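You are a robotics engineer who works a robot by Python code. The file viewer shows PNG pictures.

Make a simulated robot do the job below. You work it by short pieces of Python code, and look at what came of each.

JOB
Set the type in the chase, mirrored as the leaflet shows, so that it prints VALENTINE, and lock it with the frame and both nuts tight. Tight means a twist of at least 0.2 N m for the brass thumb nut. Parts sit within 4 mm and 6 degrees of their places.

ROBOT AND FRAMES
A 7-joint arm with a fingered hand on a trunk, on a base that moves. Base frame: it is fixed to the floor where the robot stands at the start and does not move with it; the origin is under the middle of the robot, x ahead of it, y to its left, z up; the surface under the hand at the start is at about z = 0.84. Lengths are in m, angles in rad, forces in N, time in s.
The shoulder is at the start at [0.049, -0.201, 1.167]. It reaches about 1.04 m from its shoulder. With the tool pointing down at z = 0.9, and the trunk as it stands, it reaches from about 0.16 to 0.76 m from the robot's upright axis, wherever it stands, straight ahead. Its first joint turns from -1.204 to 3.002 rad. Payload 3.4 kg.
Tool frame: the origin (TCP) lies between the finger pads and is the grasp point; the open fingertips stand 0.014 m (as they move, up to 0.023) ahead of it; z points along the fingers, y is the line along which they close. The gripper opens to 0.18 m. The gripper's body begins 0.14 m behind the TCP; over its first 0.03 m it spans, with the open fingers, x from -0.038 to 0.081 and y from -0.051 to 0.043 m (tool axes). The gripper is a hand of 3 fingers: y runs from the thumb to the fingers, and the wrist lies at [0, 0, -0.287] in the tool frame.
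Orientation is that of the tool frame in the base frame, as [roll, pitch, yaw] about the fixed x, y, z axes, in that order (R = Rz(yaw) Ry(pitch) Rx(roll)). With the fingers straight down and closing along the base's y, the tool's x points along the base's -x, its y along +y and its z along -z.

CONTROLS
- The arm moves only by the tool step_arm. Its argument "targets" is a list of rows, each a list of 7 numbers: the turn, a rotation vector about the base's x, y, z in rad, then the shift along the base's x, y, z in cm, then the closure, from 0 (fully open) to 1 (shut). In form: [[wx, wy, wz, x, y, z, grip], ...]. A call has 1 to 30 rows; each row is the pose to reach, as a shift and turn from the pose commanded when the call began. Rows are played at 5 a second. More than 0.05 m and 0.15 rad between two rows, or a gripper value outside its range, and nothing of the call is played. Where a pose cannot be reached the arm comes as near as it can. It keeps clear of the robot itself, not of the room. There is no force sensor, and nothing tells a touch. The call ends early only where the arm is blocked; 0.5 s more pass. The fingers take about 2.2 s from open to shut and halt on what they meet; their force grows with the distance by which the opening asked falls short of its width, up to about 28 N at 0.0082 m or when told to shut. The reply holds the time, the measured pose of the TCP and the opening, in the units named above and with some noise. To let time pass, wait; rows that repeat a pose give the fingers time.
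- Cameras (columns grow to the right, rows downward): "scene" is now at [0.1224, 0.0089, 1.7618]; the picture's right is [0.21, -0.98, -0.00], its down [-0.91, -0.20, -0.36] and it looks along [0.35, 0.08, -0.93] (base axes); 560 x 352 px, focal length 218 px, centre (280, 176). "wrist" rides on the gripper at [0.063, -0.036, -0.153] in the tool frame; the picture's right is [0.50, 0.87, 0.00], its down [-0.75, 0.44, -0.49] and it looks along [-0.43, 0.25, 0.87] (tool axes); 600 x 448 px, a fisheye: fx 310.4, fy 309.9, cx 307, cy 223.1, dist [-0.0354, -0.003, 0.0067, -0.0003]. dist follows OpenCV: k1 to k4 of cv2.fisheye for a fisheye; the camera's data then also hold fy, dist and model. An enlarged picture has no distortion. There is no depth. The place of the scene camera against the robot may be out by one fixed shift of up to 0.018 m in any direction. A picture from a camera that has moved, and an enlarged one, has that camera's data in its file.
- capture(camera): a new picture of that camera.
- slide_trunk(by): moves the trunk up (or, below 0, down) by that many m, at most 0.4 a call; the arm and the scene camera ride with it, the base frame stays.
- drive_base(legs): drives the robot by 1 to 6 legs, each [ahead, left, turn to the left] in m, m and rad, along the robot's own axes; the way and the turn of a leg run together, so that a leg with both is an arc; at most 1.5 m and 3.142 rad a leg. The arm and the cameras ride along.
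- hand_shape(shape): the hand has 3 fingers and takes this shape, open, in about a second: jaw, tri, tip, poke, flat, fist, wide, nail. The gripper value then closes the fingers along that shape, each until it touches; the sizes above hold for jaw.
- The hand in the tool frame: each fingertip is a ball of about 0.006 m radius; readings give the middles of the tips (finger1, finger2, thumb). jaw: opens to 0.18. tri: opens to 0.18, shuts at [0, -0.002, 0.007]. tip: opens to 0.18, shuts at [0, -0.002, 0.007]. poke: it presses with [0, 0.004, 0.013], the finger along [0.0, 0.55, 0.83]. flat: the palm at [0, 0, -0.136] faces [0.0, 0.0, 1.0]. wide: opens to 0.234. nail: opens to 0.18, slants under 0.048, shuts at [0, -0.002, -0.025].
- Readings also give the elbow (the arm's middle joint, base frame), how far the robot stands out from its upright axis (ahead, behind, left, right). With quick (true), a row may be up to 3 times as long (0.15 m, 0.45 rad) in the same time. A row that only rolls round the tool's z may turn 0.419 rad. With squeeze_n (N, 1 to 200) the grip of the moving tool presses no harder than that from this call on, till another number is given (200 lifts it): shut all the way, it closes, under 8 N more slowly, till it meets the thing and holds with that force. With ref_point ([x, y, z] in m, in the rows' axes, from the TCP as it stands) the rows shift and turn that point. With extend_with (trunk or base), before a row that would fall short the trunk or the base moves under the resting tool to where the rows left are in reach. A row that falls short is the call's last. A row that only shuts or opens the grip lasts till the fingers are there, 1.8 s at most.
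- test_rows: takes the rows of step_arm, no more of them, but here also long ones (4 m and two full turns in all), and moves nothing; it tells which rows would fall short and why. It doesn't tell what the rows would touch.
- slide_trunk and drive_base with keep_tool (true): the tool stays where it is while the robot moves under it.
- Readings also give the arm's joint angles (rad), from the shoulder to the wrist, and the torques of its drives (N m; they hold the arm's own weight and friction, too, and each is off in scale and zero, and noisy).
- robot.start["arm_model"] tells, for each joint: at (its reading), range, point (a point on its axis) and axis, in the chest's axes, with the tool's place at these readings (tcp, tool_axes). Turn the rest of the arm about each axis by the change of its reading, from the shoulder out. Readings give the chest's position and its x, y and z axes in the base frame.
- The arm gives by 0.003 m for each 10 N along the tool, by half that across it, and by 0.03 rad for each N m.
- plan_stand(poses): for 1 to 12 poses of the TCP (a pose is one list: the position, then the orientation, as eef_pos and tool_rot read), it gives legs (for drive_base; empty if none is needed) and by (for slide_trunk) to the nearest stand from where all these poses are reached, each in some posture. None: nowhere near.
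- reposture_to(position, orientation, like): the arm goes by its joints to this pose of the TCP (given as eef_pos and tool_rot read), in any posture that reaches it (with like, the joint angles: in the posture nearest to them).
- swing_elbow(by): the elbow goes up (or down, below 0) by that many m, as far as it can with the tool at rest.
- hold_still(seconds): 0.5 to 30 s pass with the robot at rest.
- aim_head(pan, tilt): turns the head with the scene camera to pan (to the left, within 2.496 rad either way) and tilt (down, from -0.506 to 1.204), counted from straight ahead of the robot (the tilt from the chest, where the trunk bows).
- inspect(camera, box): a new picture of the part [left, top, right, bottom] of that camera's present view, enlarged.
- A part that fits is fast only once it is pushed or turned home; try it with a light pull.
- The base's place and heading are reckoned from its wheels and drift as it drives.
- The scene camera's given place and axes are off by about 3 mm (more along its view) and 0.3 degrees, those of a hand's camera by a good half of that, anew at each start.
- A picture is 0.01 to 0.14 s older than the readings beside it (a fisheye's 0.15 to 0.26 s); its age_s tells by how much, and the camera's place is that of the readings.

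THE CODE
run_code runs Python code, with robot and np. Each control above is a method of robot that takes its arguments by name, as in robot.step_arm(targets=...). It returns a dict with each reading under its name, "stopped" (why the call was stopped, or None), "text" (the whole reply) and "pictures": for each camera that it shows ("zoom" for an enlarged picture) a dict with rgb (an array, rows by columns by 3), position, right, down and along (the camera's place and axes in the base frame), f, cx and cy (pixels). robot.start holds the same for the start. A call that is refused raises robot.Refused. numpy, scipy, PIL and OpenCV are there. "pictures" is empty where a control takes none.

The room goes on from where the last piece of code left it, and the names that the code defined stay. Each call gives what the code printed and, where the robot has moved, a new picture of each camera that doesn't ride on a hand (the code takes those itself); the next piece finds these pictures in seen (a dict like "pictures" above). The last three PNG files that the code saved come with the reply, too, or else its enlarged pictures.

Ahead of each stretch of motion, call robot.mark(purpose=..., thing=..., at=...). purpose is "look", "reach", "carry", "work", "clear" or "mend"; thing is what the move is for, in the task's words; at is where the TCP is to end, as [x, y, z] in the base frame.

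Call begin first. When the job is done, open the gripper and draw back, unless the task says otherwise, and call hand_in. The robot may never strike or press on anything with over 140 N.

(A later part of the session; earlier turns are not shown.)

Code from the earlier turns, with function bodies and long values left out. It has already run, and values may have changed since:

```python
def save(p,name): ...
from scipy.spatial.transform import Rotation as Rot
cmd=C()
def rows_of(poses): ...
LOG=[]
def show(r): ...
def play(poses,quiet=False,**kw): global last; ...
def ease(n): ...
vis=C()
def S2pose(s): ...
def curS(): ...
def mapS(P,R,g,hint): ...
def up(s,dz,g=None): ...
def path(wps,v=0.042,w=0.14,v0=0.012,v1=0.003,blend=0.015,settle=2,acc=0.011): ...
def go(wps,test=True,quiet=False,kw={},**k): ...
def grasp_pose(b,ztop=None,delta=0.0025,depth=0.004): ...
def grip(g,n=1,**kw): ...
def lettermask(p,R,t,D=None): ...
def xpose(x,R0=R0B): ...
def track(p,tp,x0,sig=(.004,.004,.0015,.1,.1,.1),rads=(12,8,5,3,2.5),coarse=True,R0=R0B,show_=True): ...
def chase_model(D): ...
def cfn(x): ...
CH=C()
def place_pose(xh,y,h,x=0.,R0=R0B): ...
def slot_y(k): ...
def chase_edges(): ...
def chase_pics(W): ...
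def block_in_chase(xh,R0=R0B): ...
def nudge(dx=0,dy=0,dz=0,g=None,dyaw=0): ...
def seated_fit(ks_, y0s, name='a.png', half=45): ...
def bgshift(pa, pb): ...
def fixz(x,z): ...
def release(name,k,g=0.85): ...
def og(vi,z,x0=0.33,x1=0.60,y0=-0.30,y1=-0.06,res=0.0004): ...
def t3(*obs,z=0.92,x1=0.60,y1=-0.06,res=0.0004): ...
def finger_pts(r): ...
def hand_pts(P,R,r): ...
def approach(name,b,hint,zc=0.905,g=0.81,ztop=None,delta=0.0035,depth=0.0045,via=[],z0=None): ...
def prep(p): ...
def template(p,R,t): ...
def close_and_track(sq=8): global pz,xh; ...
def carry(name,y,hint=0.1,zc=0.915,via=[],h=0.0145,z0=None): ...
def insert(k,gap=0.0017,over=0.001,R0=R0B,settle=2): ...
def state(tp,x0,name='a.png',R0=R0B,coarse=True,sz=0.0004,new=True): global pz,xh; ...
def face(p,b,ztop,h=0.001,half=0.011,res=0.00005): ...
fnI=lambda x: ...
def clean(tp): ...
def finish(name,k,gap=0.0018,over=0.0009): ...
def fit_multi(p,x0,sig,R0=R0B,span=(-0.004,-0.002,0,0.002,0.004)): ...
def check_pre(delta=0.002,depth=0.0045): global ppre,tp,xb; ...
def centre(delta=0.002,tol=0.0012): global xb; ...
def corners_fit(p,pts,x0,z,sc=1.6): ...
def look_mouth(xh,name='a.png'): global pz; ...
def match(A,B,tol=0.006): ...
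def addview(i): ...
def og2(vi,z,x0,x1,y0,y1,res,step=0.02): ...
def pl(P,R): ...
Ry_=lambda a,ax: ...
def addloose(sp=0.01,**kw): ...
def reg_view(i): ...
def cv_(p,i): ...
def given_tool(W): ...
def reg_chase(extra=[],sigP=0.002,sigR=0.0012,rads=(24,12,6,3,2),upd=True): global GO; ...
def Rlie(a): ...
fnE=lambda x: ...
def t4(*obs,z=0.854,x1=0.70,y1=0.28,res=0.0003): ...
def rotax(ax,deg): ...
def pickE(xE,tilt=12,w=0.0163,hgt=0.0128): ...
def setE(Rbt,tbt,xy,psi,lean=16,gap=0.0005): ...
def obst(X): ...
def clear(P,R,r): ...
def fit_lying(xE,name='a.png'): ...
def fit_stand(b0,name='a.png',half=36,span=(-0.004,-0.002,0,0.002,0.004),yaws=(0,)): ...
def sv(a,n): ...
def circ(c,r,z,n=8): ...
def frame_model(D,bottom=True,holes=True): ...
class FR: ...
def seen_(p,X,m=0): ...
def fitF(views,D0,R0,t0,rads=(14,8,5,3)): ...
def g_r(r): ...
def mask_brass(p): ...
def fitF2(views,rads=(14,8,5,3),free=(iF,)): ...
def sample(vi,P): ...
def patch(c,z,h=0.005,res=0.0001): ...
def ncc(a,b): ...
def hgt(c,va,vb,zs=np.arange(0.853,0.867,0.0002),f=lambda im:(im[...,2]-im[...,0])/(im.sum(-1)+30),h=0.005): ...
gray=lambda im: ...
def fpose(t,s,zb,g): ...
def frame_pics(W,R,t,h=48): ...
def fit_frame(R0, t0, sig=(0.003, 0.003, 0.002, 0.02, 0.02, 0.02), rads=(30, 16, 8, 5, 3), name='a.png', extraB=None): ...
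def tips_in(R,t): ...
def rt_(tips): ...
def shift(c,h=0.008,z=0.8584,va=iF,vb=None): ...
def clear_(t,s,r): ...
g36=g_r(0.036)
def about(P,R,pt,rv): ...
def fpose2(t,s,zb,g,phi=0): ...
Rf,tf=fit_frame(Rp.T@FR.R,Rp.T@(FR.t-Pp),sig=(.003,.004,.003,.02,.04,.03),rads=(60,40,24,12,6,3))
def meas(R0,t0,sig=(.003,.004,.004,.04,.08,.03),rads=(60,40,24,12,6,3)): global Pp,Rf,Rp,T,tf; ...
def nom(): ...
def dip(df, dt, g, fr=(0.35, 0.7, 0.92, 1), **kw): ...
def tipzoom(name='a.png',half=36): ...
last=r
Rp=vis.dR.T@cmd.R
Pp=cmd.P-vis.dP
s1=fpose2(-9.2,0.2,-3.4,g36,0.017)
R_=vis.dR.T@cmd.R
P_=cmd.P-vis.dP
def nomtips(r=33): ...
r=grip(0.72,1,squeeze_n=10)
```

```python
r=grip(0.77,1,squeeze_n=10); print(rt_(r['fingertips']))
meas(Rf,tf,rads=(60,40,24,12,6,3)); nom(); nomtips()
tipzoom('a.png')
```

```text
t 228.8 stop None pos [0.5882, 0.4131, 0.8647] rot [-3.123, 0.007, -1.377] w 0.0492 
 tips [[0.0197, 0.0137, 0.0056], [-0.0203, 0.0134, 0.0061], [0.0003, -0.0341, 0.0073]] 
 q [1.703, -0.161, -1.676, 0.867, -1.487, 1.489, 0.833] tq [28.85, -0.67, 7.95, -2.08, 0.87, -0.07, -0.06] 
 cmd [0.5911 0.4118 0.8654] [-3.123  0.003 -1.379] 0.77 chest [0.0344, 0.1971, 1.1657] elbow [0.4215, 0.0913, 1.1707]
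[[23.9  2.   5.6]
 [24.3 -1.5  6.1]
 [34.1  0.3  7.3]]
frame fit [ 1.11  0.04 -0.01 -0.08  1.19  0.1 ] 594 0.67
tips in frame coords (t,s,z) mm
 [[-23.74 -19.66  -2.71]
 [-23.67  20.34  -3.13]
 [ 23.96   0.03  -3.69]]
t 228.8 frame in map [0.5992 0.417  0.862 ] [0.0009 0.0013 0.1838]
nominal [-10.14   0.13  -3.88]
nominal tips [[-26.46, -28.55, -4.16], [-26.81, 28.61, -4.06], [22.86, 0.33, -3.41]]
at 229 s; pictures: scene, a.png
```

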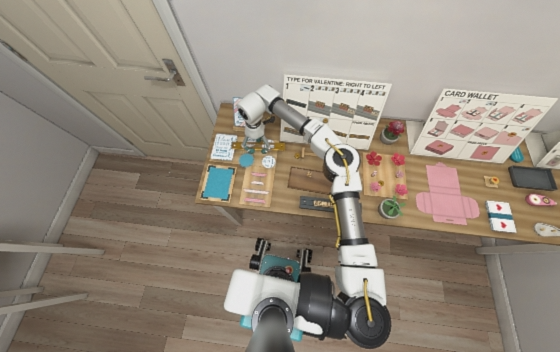

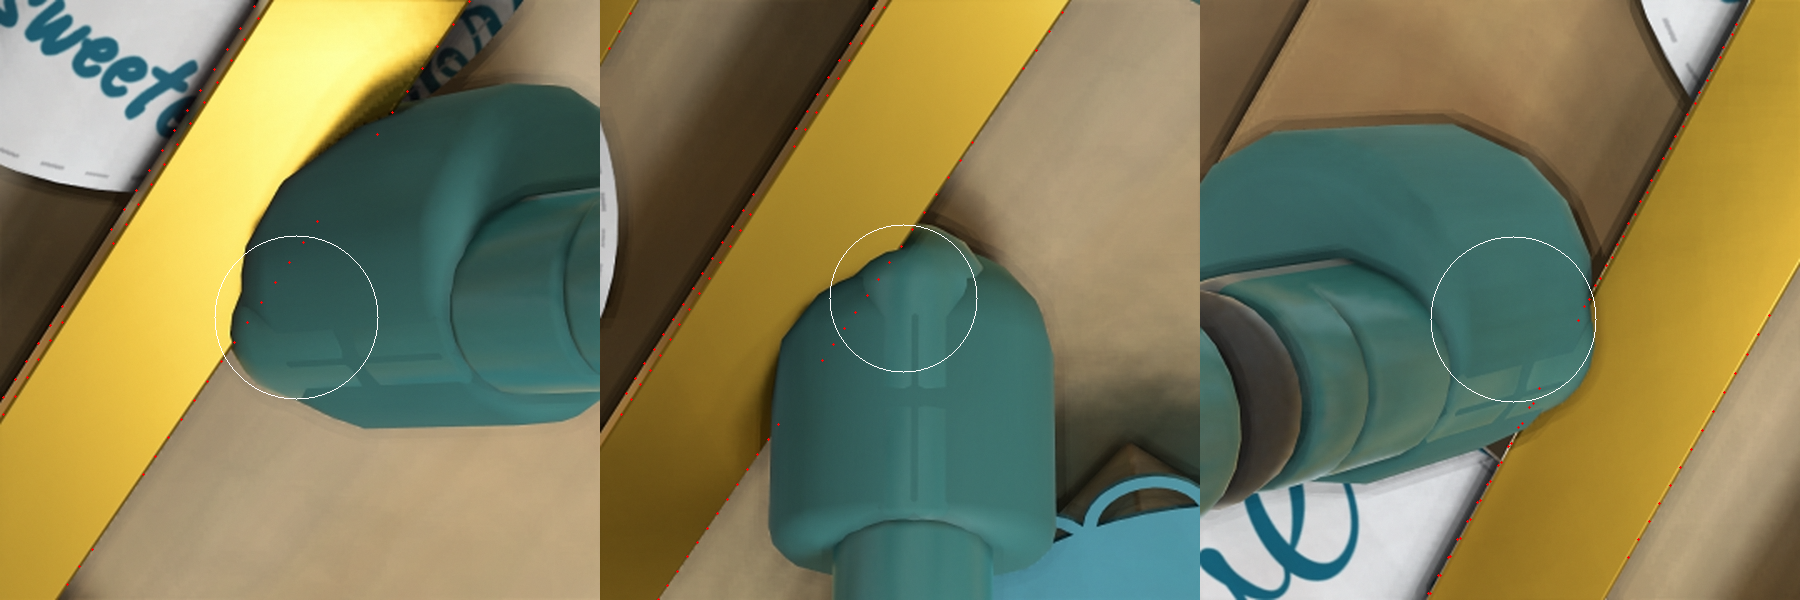

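```python
FR.t=Pp+Rp@tf; FR.R=Rp@Rf
dip(1.2,-0.3,0.77,squeeze_n=15); nomtips()
tipzoom('a.png')
```

```text
t 230.3 stop None pos [0.5894, 0.413, 0.8633] rot [-3.094, 0.005, -1.382] w 0.0466 
 tips [[0.0112, 0.0122, 0.0029], [-0.0099, 0.011, 0.0033], [0.0003, -0.0341, 0.0073]] 
 q [1.709, -0.147, -1.682, 0.913, -1.506, 1.468, 0.867] tq [28.52, -0.55, 8.55, -1.78, 0.89, -0.06, -0.06] 
 cmd [0.5909 0.4118 0.8647] [-3.091  0.003 -1.379] 0.77 chest [0.0345, 0.1971, 1.1657] elbow [0.4277, 0.0829, 1.1759]
[[15.8  5.   2.9]
 [14.1 -4.6  3.3]
 [34.1  0.3  7.3]]
frame fit [  0.68  -0.07   0.19   3.38 -13.74   7.87] 591 0.59
tips in frame coords (t,s,z) mm
 [[-23.19 -10.91  -0.92]
 [-21.94  10.19  -1.32]
 [ 23.25  -0.09  -3.87]]
t 230.3 frame in map [0.5999 0.4171 0.8622] [ 0.0042 -0.0124  0.1916]
nominal [-10.84   0.26  -4.65]
nominal tips [[-27.39, -28.29, -5.12], [-27.29, 28.87, -5.23], [22.14, 0.21, -3.6]]
at 230 s; pictures: scene, a.png
```

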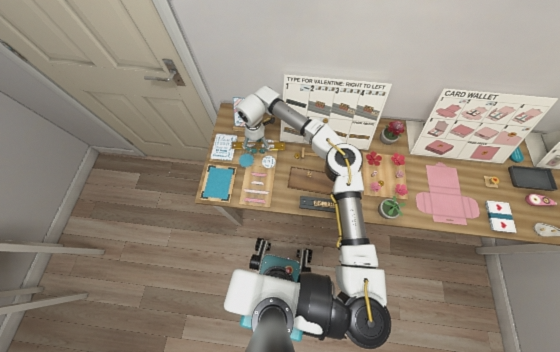

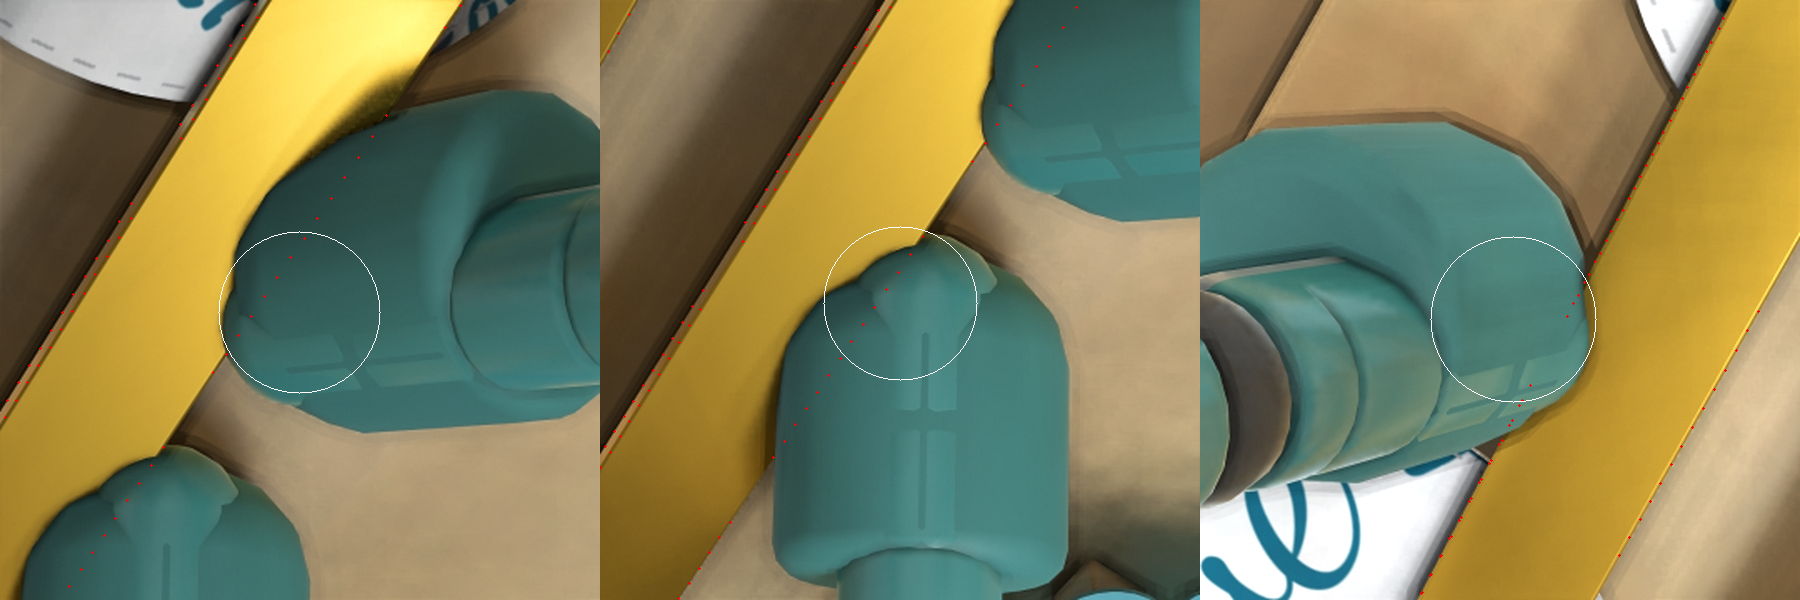

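```python
dip(2.6,-0.3,0.77,fr=(0.5,0.9,1,1)); nomtips()
tipzoom('a.png')
```

```text
t 231.3 stop None pos [0.5882, 0.4136, 0.8627] rot [-3.034, 0.007, -1.382] w 0.0471 
 tips [[0.0094, 0.0127, 0.0024], [-0.009, 0.0135, 0.0024], [0.0005, -0.034, 0.0055]] 
 q [1.721, -0.12, -1.709, 0.997, -1.532, 1.407, 0.93] tq [27.82, -0.65, 8.19, -1.71, 0.84, 0.03, -0.06] 
 cmd [0.5907 0.4118 0.863 ] [-3.031  0.002 -1.379] 0.77 chest [0.0331, 0.195, 1.1683] elbow [0.4267, 0.0759, 1.1868]
[[14.5  6.3  2.4]
 [14.5 -7.2  2.4]
 [34.   0.5  5.5]]
frame fit [  1.42   0.11  -0.58  -5.79 -34.7   -8.49] 625 0.63
tips in frame coords (t,s,z) mm
 [[-25.2   -9.42  -1.51]
 [-26.12   8.97  -1.49]
 [ 21.54  -0.2   -1.89]]
t 231.3 frame in map [0.6013 0.4174 0.8616] [-0.0013 -0.0471  0.1831]
nominal [-12.32   0.08  -5.34]
nominal tips [[-28.6, -28.61, -6.39], [-28.99, 28.55, -6.19], [20.62, 0.3, -3.45]]
at 231 s; pictures: scene, a.png
```

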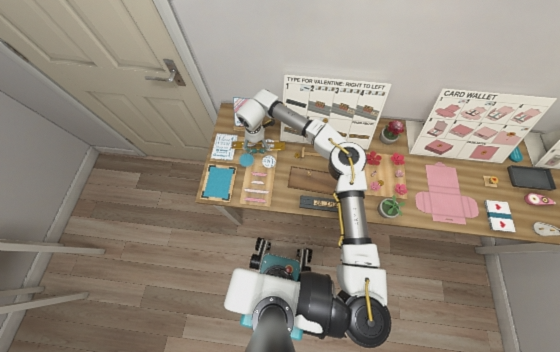

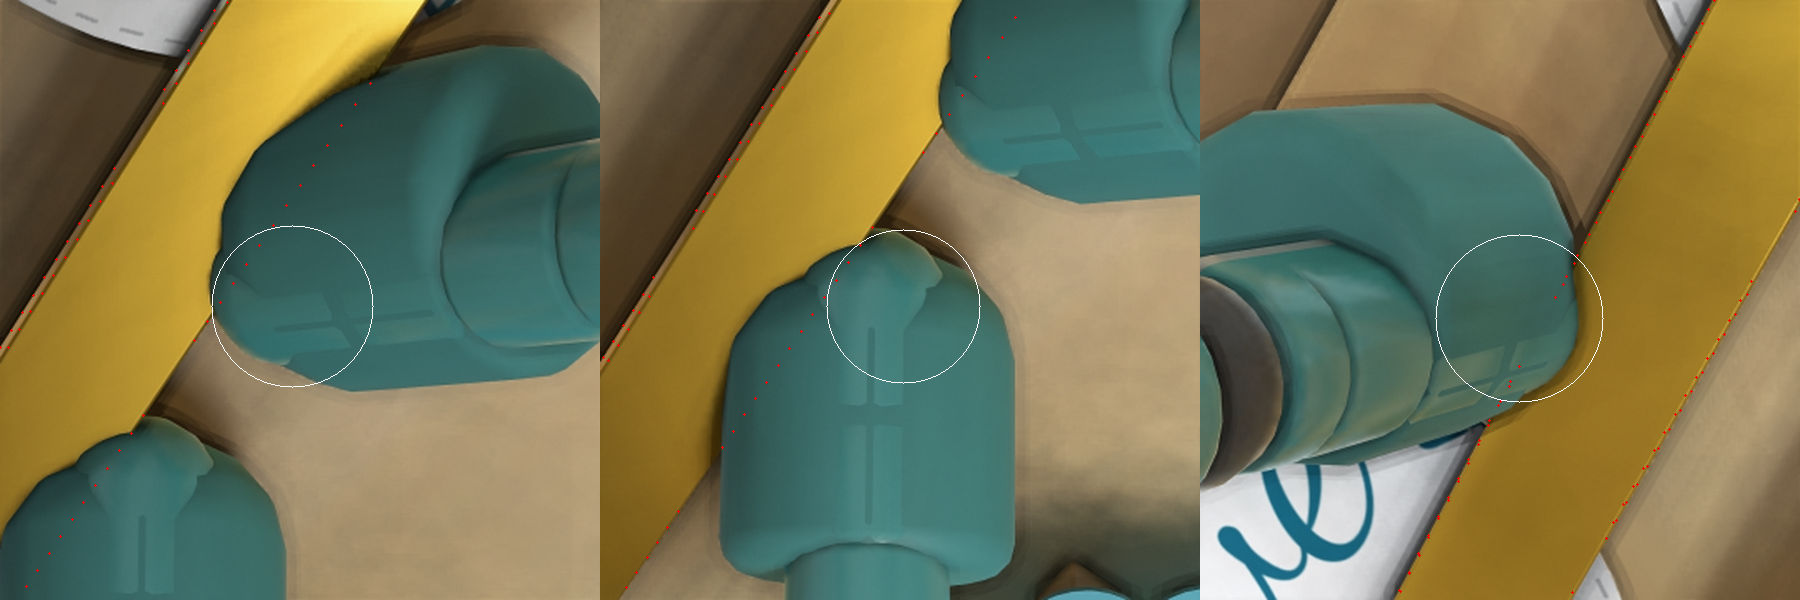

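```python
dip(1.6,1.6,0.77,fr=(0.7,1,1,1)); nomtips()
tipzoom('a.png')
```

```text
t 232.2 stop None pos [0.588, 0.4131, 0.8619] rot [-3.033, 0.007, -1.381] w 0.0465 
 tips [[0.0094, 0.0127, 0.0024], [-0.008, 0.0124, 0.0026], [0.0005, -0.034, 0.0055]] 
 q [1.719, -0.119, -1.709, 0.998, -1.532, 1.407, 0.93] tq [26.82, -0.25, 7.71, -2.33, 0.65, 0.27, -0.11] 
 cmd [0.5907 0.4118 0.8614] [-3.031  0.002 -1.379] 0.77 chest [0.0328, 0.1951, 1.1683] elbow [0.4248, 0.0744, 1.1842]
[[14.5  6.3  2.4]
 [13.1 -6.7  2.6]
 [34.   0.5  5.5]]
frame fit [-1.56  0.18 -0.83 -0.67 10.42 12.5 ] 622 0.64
tips in frame coords (t,s,z) mm
 [[-23.81  -9.31  -2.53]
 [-23.4    8.09  -2.64]
 [ 23.04  -0.67  -2.42]]
t 232.2 frame in map [0.5998 0.4173 0.8607] [-0.0025 -0.0367  0.1956]
nominal [-10.77   0.04  -6.22]
nominal tips [[-27.4, -28.45, -7.46], [-27.08, 28.71, -7.22], [22.15, -0.16, -3.99]]
at 232 s; pictures: scene, a.png
```

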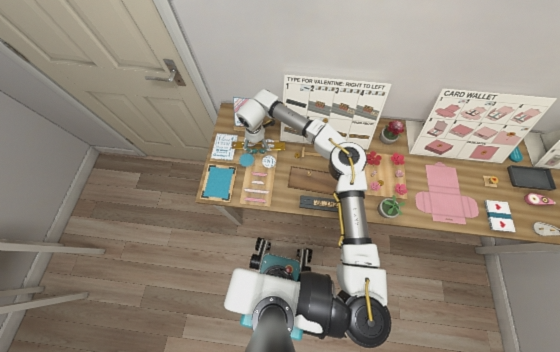

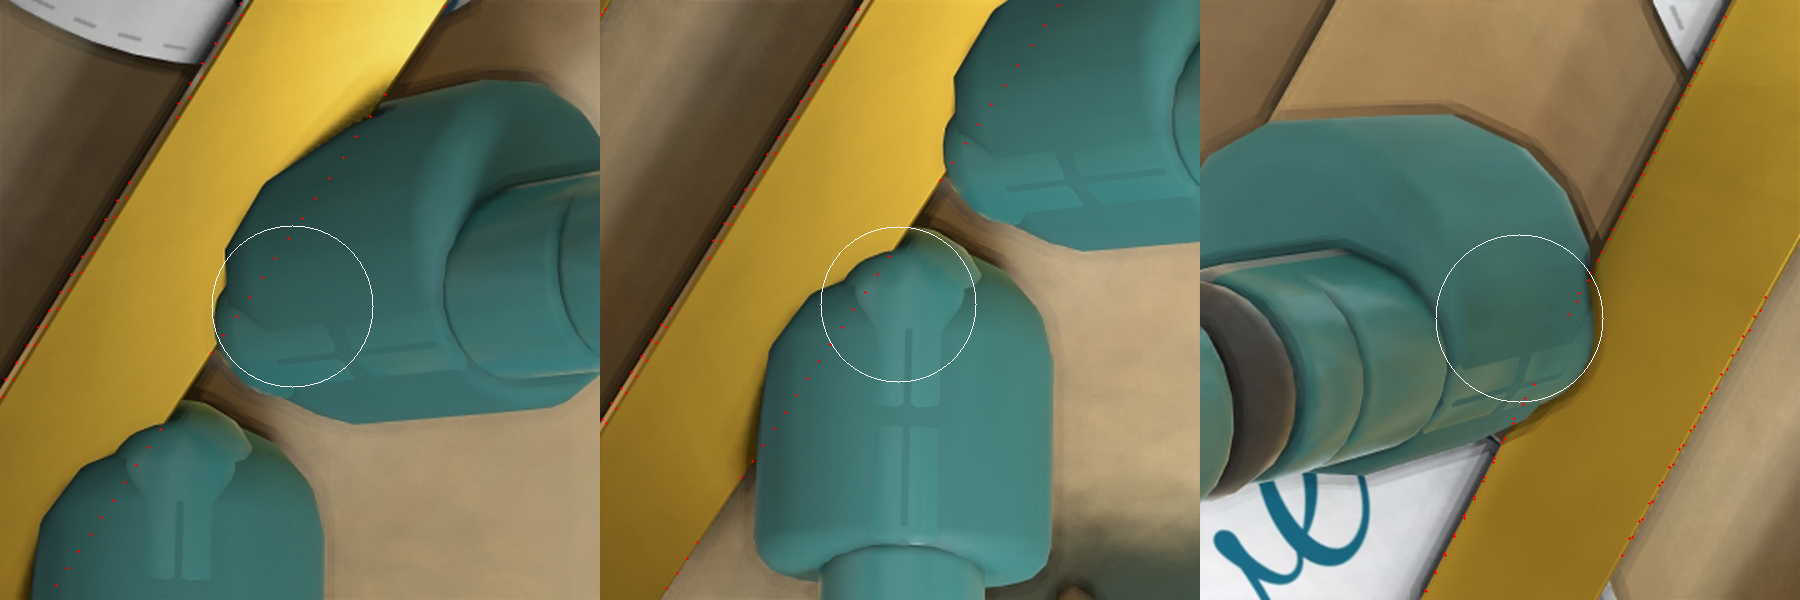

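```python
robot.mark(purpose='carry',thing='frame',at=[0.39,0.046,0.87])
Rf0,tf0=Rf.copy(),tf.copy()
P0=cmd.P.copy()
r=play([(P0+[0,0,dz/1000],cmd.R,0.77) for dz in (2.5,6,8,8)],squeeze_n=20); print(rt_(r['fingertips']))
meas(Rf,tf); nom(); nomtips()
print('rel',((tf-tf0)@Rf0*1000).round(2),(Rot.from_matrix(Rf0.T@Rf).as_rotvec()*1000).round(1))
tipzoom('b.png')
```

```text
t 233.7 stop None pos [0.5887, 0.4135, 0.8686] rot [-3.033, 0.007, -1.381] w 0.0451 
 tips [[0.009, 0.0151, 0.0022], [-0.0078, 0.0135, 0.0022], [0.0005, -0.0324, 0.0064]] 
 q [1.73, -0.117, -1.703, 1.002, -1.529, 1.415, 0.932] tq [29.47, -1.21, 9.45, -1.85, 0.96, 0.01, -0.07] 
 cmd [0.5907 0.4118 0.8694] [-3.031  0.002 -1.379] 0.77 chest [0.0333, 0.1951, 1.1683] elbow [0.4253, 0.0747, 1.188]
[[15.3  8.6  2.2]
 [13.5 -7.8  2.2]
 [32.4  0.5  6.4]]
frame fit [ -0.75  -0.22  -0.9   -0.32 -14.83  -3.45] 674 0.67
tips in frame coords (t,s,z) mm
 [[-25.46  -8.76  -1.22]
 [-23.82   8.04  -1.06]
 [ 22.22  -0.36  -2.86]]
t 233.7 frame in map [0.5991 0.417  0.8678] [-0.0027 -0.0515  0.1922]
nominal [-10.1    0.22  -5.17]
nominal tips [[-26.64, -28.31, -6.17], [-26.52, 28.84, -5.92], [22.85, 0.14, -3.42]]
rel [-0.75 -0.22 -0.9 ] [ -0.3 -14.8  -3.5]
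at 234 s; pictures: scene, a.png, b.png
```

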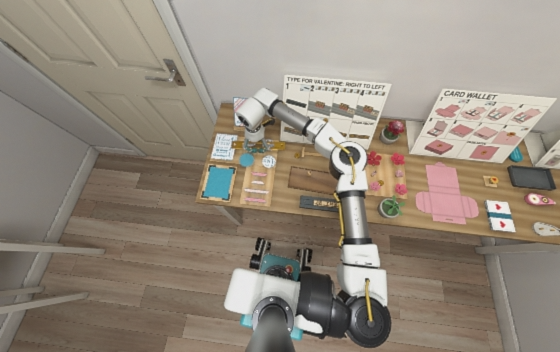

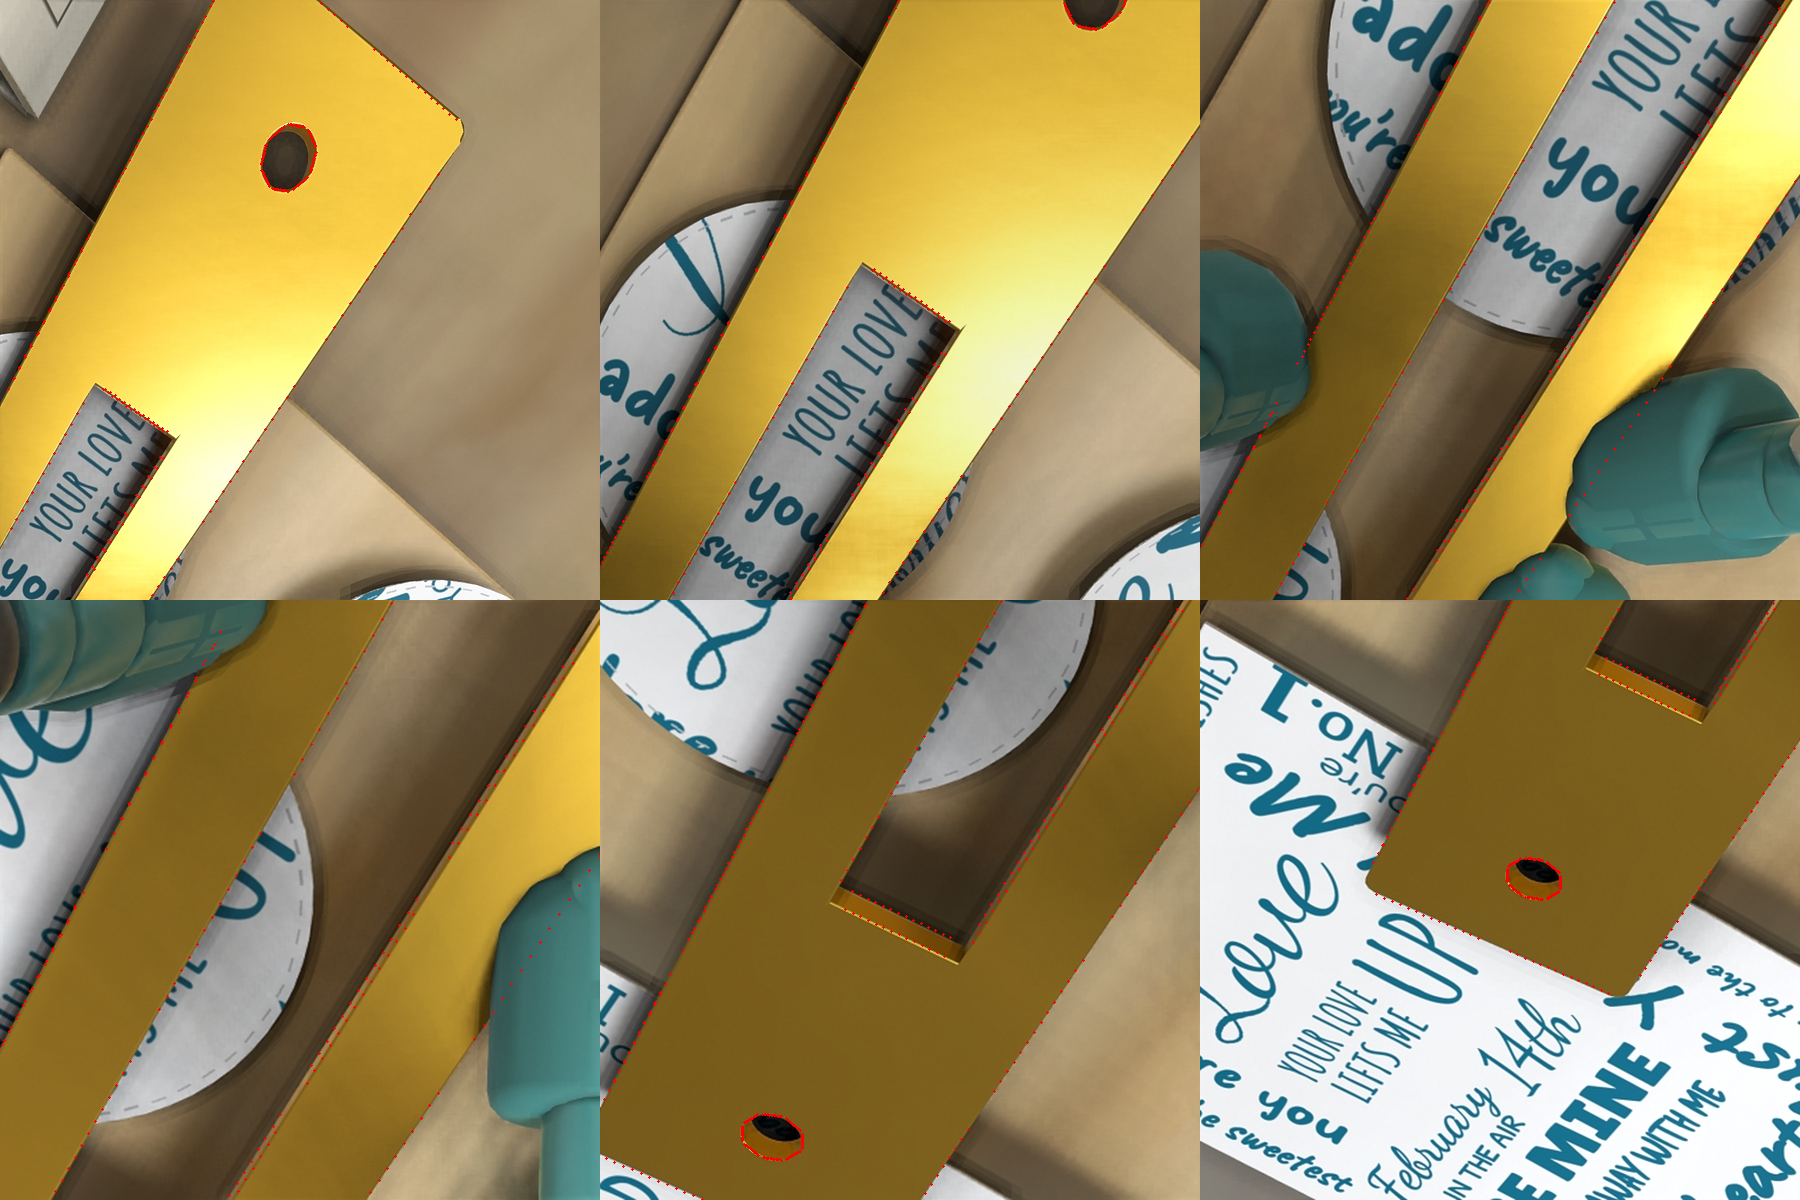

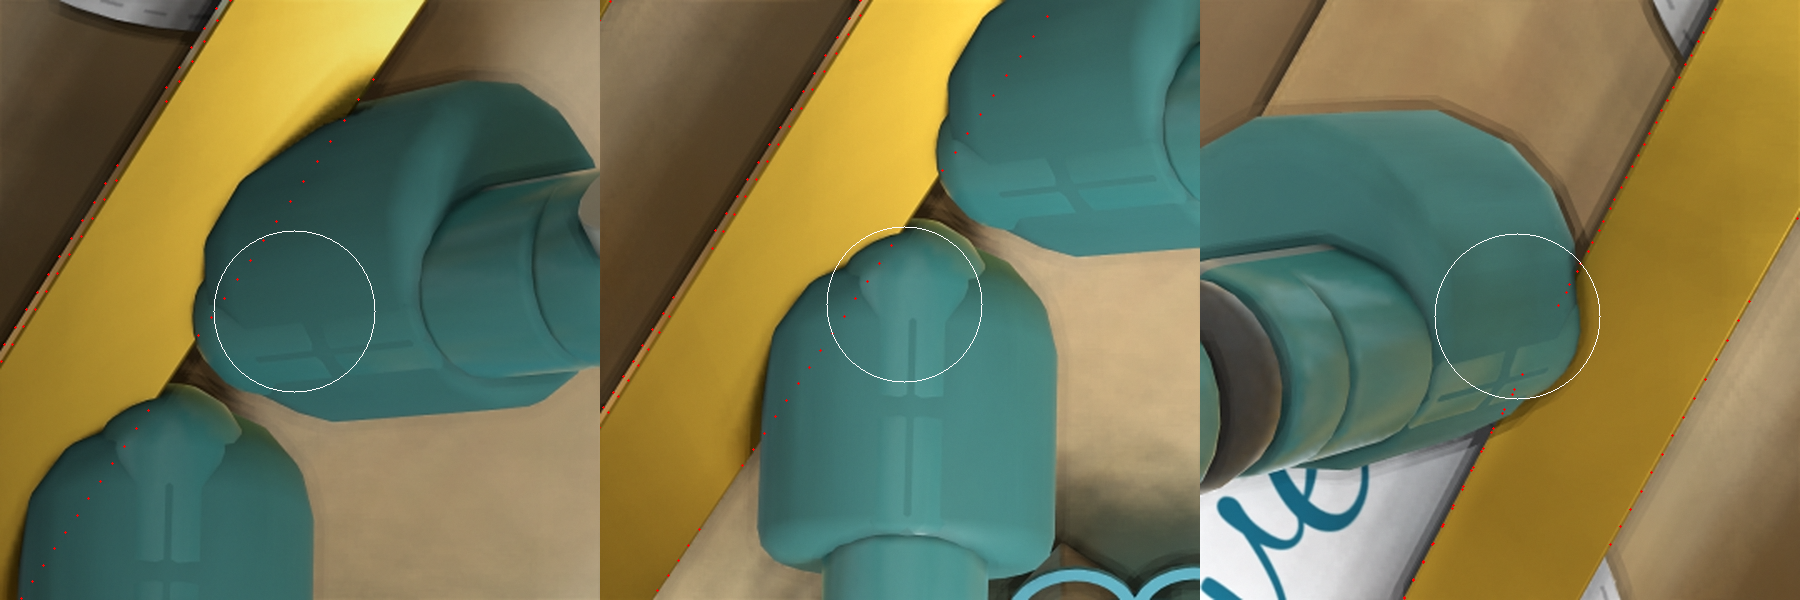

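```python
Rf1,tf1=Rf.copy(),tf.copy(); t1=last['time_s']
r=robot.hold_still(seconds=1.0); last=r; LOG.append(r); show(r)
meas(Rf,tf); nom(); nomtips()
print('dt',last['time_s']-t1,'rel',((tf-tf1)@Rf1*1000).round(2),(Rot.from_matrix(Rf1.T@Rf).as_rotvec()*1000).round(1))
tipzoom('a.png')
```

```text
t 234.7 stop None pos [0.5887, 0.4136, 0.8686] rot [-3.033, 0.007, -1.381] w 0.0451 
 tips [[0.0083, 0.0139, 0.0031], [-0.0085, 0.0145, 0.0023], [-0.0005, -0.0331, 0.0071]] 
 q [1.73, -0.117, -1.703, 1.002, -1.529, 1.415, 0.932] tq [29.18, -0.95, 9.25, -2.15, 0.92, -0.04, -0.07] 
 cmd [0.5907 0.4118 0.8694] [-3.031  0.002 -1.379] 0.77 chest [0.0333, 0.1951, 1.1682] elbow [0.4253, 0.0747, 1.188]
frame fit [-0.55  0.05 -0.23  5.16  1.91 -2.89] 667 0.7
tips in frame coords (t,s,z) mm
 [[-23.63  -8.18  -1.82]
 [-24.28   8.62  -1.07]
 [ 23.51   0.65  -3.24]]
t 234.7 frame in map [0.5986 0.4169 0.8675] [ 0.0026 -0.0496  0.1893]
nominal [-9.54  0.12 -4.96]
nominal tips [[-26.0, -28.47, -5.84], [-26.04, 28.69, -5.88], [23.41, 0.15, -3.14]]
dt 1.0 rel [-0.55  0.05 -0.23] [ 5.2  1.9 -2.9]
at 235 s; pictures: scene, a.png
```

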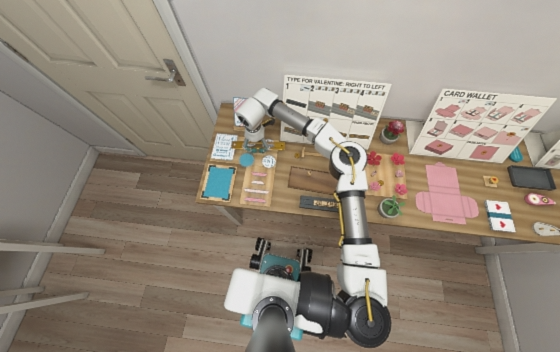

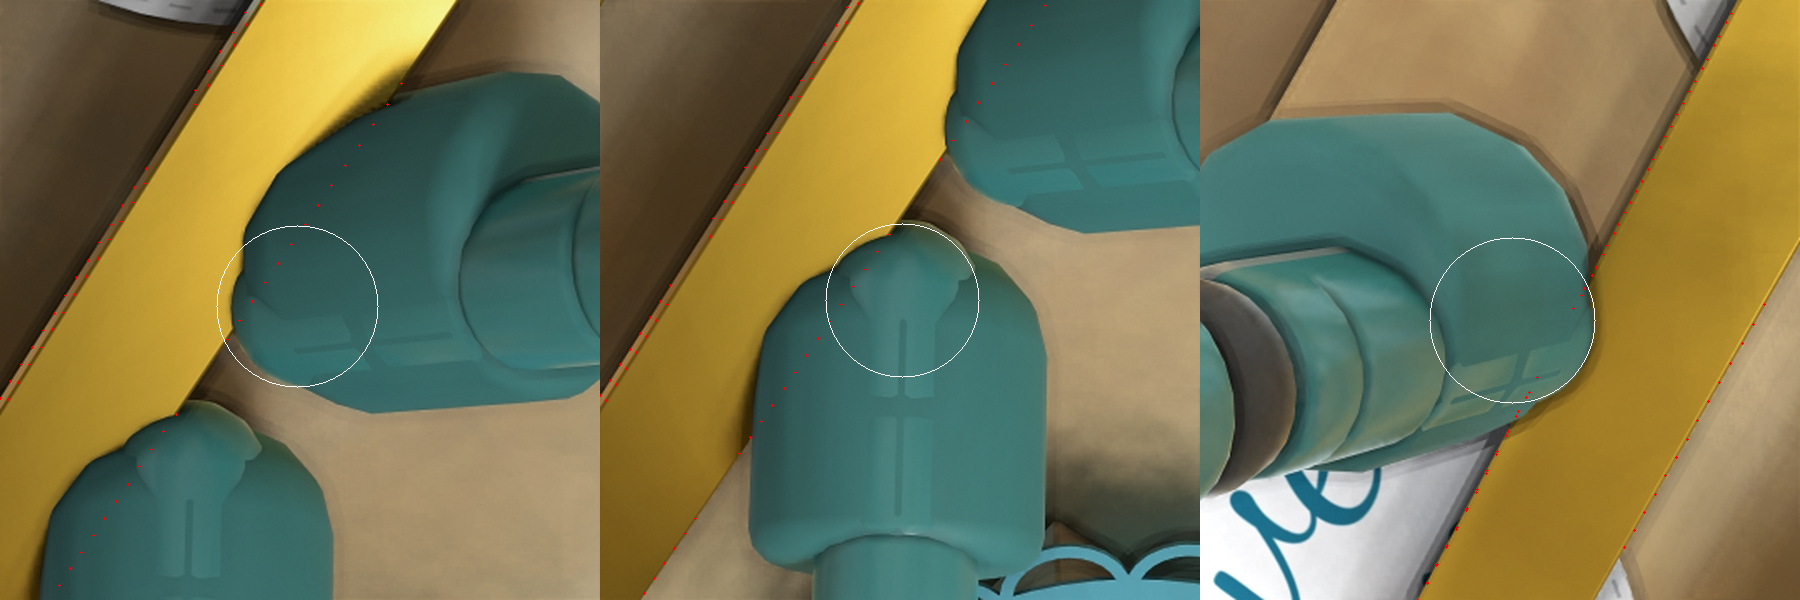

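```python
Rf2,tf2=Rf.copy(),tf.copy(); t2=last['time_s']; Z2=fit_frame.ps
r=robot.hold_still(seconds=2.0); last=r; LOG.append(r); show(r)
meas(Rf,tf); nom(); nomtips()
print('dt',last['time_s']-t2,'rel',((tf-tf2)@Rf2*1000).round(2),(Rot.from_matrix(Rf2.T@Rf).as_rotvec()*1000).round(1))
tipzoom('a.png')
```

```text
t 236.7 stop None pos [0.5887, 0.4136, 0.8686] rot [-3.033, 0.007, -1.381] w 0.045 
 tips [[0.0083, 0.0139, 0.0031], [-0.008, 0.0137, 0.0032], [-0.0005, -0.0331, 0.0071]] 
 q [1.73, -0.117, -1.703, 1.002, -1.529, 1.415, 0.932] tq [28.92, -0.85, 9.14, -2.18, 0.95, -0.05, -0.09] 
 cmd [0.5907 0.4118 0.8694] [-3.031  0.002 -1.379] 0.77 chest [0.0333, 0.1951, 1.1682] elbow [0.4253, 0.0747, 1.188]
frame fit [ 0.06 -0.02 -0.09  7.06 -2.59 -0.7 ] 607 0.65
tips in frame coords (t,s,z) mm
 [[-23.68  -8.19  -1.61]
 [-23.5    8.11  -1.83]
 [ 23.45   0.66  -3.21]]
t 236.7 frame in map [0.5986 0.4169 0.8674] [ 0.0097 -0.0522  0.1886]
nominal [-9.61  0.11 -4.84]
nominal tips [[-26.05, -28.5, -5.48], [-26.13, 28.65, -5.93], [23.35, 0.17, -3.12]]
dt 2.0 rel [ 0.06 -0.02 -0.09] [ 7.1 -2.6 -0.7]
at 237 s; pictures: scene, a.png
```

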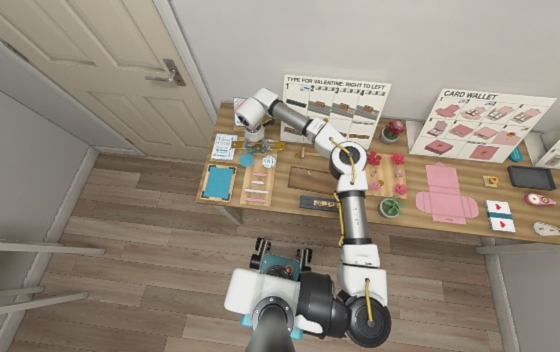

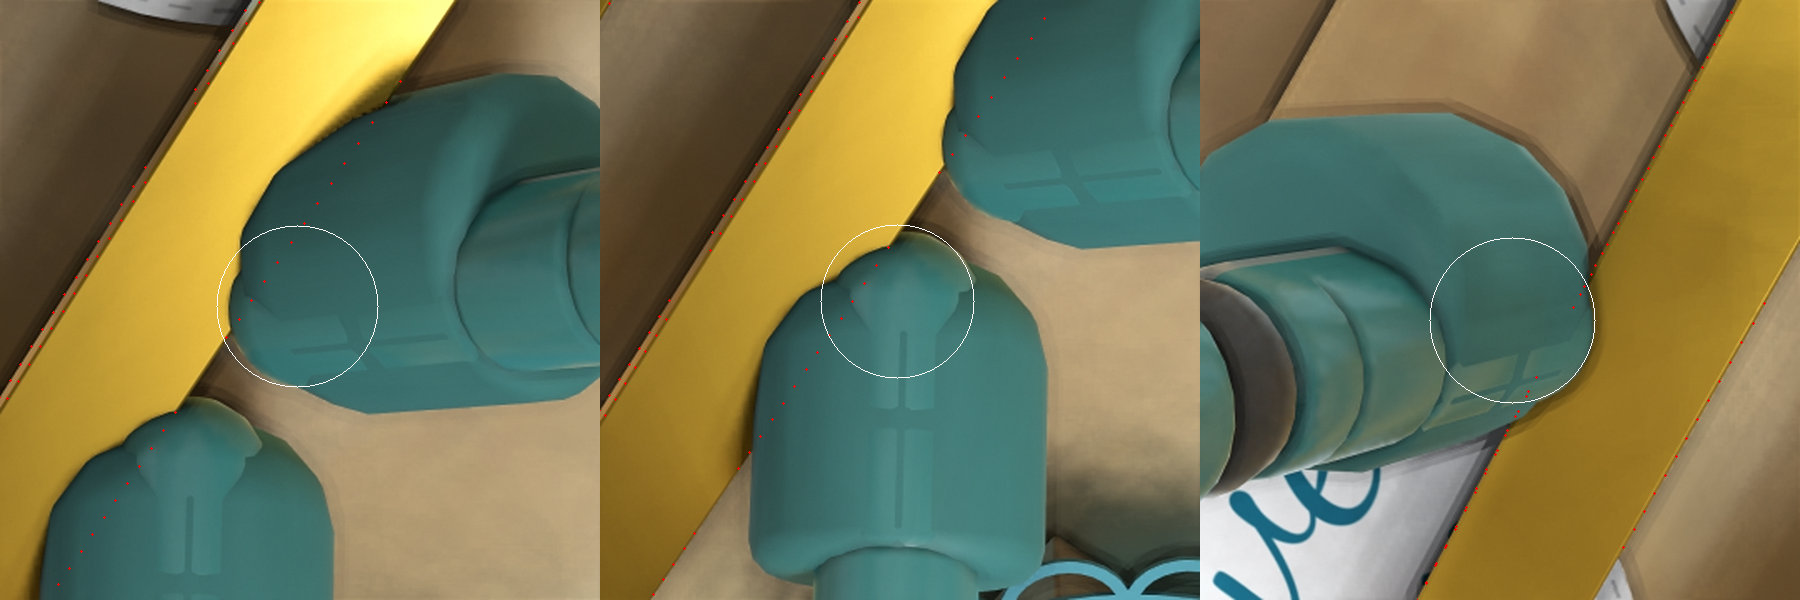

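```python
print('dR',(Rot.from_matrix(vis.dR).as_rotvec()*1000).round(1),vis.dP)
def framepose(t,R,Rf_=None,tf_=None,g=0.77,hint=-1.45):
    Rf_=Rf if Rf_ is None else Rf_; tf_=tf if tf_ is None else tf_
    Rt=R@Rf_.T; return mapS(np.array(t)-Rt@tf_,Rt,g,hint)
vis.dP=np.array([0.0024,-0.0028,0.0014])
Rpre=CH.R@Rot.from_rotvec([-0.010,0,0]).as_matrix()
sE=framepose([CH.t[0],CH.t[1],0.885],Rpre)
s0=curS(); sA=up(s0,0.036); sA[:2]+=[-0.004,-0.012]; sA[3:6]=s0[3:6]+0.15*(sE[3:6]-s0[3:6])
sB=sE.copy(); sB[:3]=[0.50,0.20,sA[2]+0.002]; sB[3:6]=s0[3:6]+0.7*(sE[3:6]-s0[3:6])
sC=up(sE,0.018); sC[:2]+=[0.006,0.008]
print(s0.round(4),sA.round(4),sB.round(4),sC.round(4),sE.round(4),sep='\n')
Ss=path([sA,sB,sC,sE],v0=0.006,settle=3,blend=0.02); print(len(Ss)); print(np.array(Ss)[:,:3].round(4))
ps=[S2pose(s) for s in Ss]; print(robot.test_rows(targets=rows_of(ps))['text'])
```

```text
dR [ 1.5 -6.   2. ] [ 0.00195 -0.0034   0.0003 ]
[ 0.5907  0.4118  0.8694 -1.3789  0.0233 -0.1082  0.77  ]
[ 0.5867  0.3998  0.9054 -1.3933  0.0181 -0.101   0.77  ]
[ 0.5     0.2     0.9074 -1.446  -0.0008 -0.0743  0.77  ]
[ 0.3887  0.0508  0.9065 -1.4748 -0.0112 -0.0598  0.77  ]
[ 0.3827  0.0428  0.8885 -1.4748 -0.0112 -0.0598  0.77  ]
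19
[[0.5895 0.4083 0.8797]
 [0.5857 0.3982 0.8974]
 [0.574  0.3705 0.9054]
 [0.5581 0.3339 0.906 ]
 [0.5419 0.2967 0.9064]
 [0.5258 0.2594 0.9068]
 [0.5094 0.2222 0.9071]
 [0.4899 0.1866 0.9073]
 [0.4659 0.1542 0.9071]
 [0.4441 0.1251 0.907 ]
 [0.4255 0.1001 0.9068]
 [0.4099 0.0792 0.9066]
 [0.3974 0.0624 0.9053]
 [0.3884 0.0503 0.9013]
 [0.3843 0.0449 0.8933]
 [0.3827 0.0428 0.8885]
 [0.3827 0.0428 0.8885]
 [0.3827 0.0428 0.8885]
 [0.3827 0.0428 0.8885]]
every row is in reach
fingertips at the last pose, as now bent (base frame): [[0.368, 0.034, 0.884], [0.366, 0.05, 0.884], [0.414, 0.047, 0.883]]
at 237 s; pictures: scene
```

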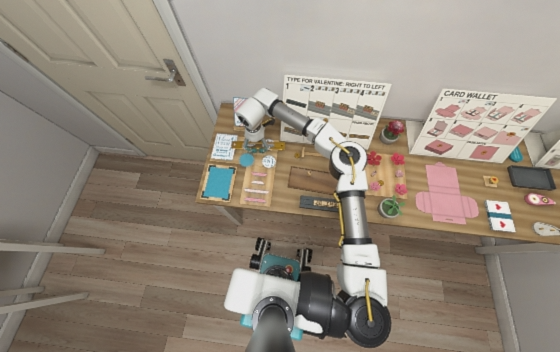

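```python
Rf3,tf3=Rf.copy(),tf.copy()
r=play(ps); cmd.yaw=sE[3]
meas(Rf,tf); nom()
print('rel',((tf-tf3)@Rf3*1000).round(2),(Rot.from_matrix(Rf3.T@Rf).as_rotvec()*1000).round(1))
save(fit_frame.W,'w.png')
```

```text
t 240.5 stop None pos [0.38, 0.0441, 0.8868] rot [-3.084, -0.019, -1.482] w 0.045 
 tips [[0.0083, 0.0139, 0.0031], [-0.008, 0.0137, 0.0032], [-0.0005, -0.0331, 0.0071]] 
 q [1.824, 0.949, -1.721, 2.253, -1.574, 1.497, 1.211] tq [18.92, -2.73, 8.65, -1.46, 0.87, -0.03, -0.1] 
 cmd [0.3827 0.0428 0.8885] [-3.083 -0.017 -1.475] 0.77 chest [0.032, 0.1925, 1.1713] elbow [0.2936, -0.2983, 1.2054]
frame fit [  0.04  -0.03  -0.43 -23.03  15.74   5.73] 684 0.64
tips in frame coords (t,s,z) mm
 [[-23.75  -7.99  -1.74]
 [-23.47   8.31  -1.57]
 [ 23.45   0.62  -2.4 ]]
t 240.5 frame in map [0.3903 0.0463 0.8846] [-0.033   0.0159  0.0977]
nominal [-9.58  0.29 -4.55]
rel [ 0.04 -0.03 -0.43] [-23.   15.7   5.7]
at 241 s; pictures: scene, a.png, w.png
```

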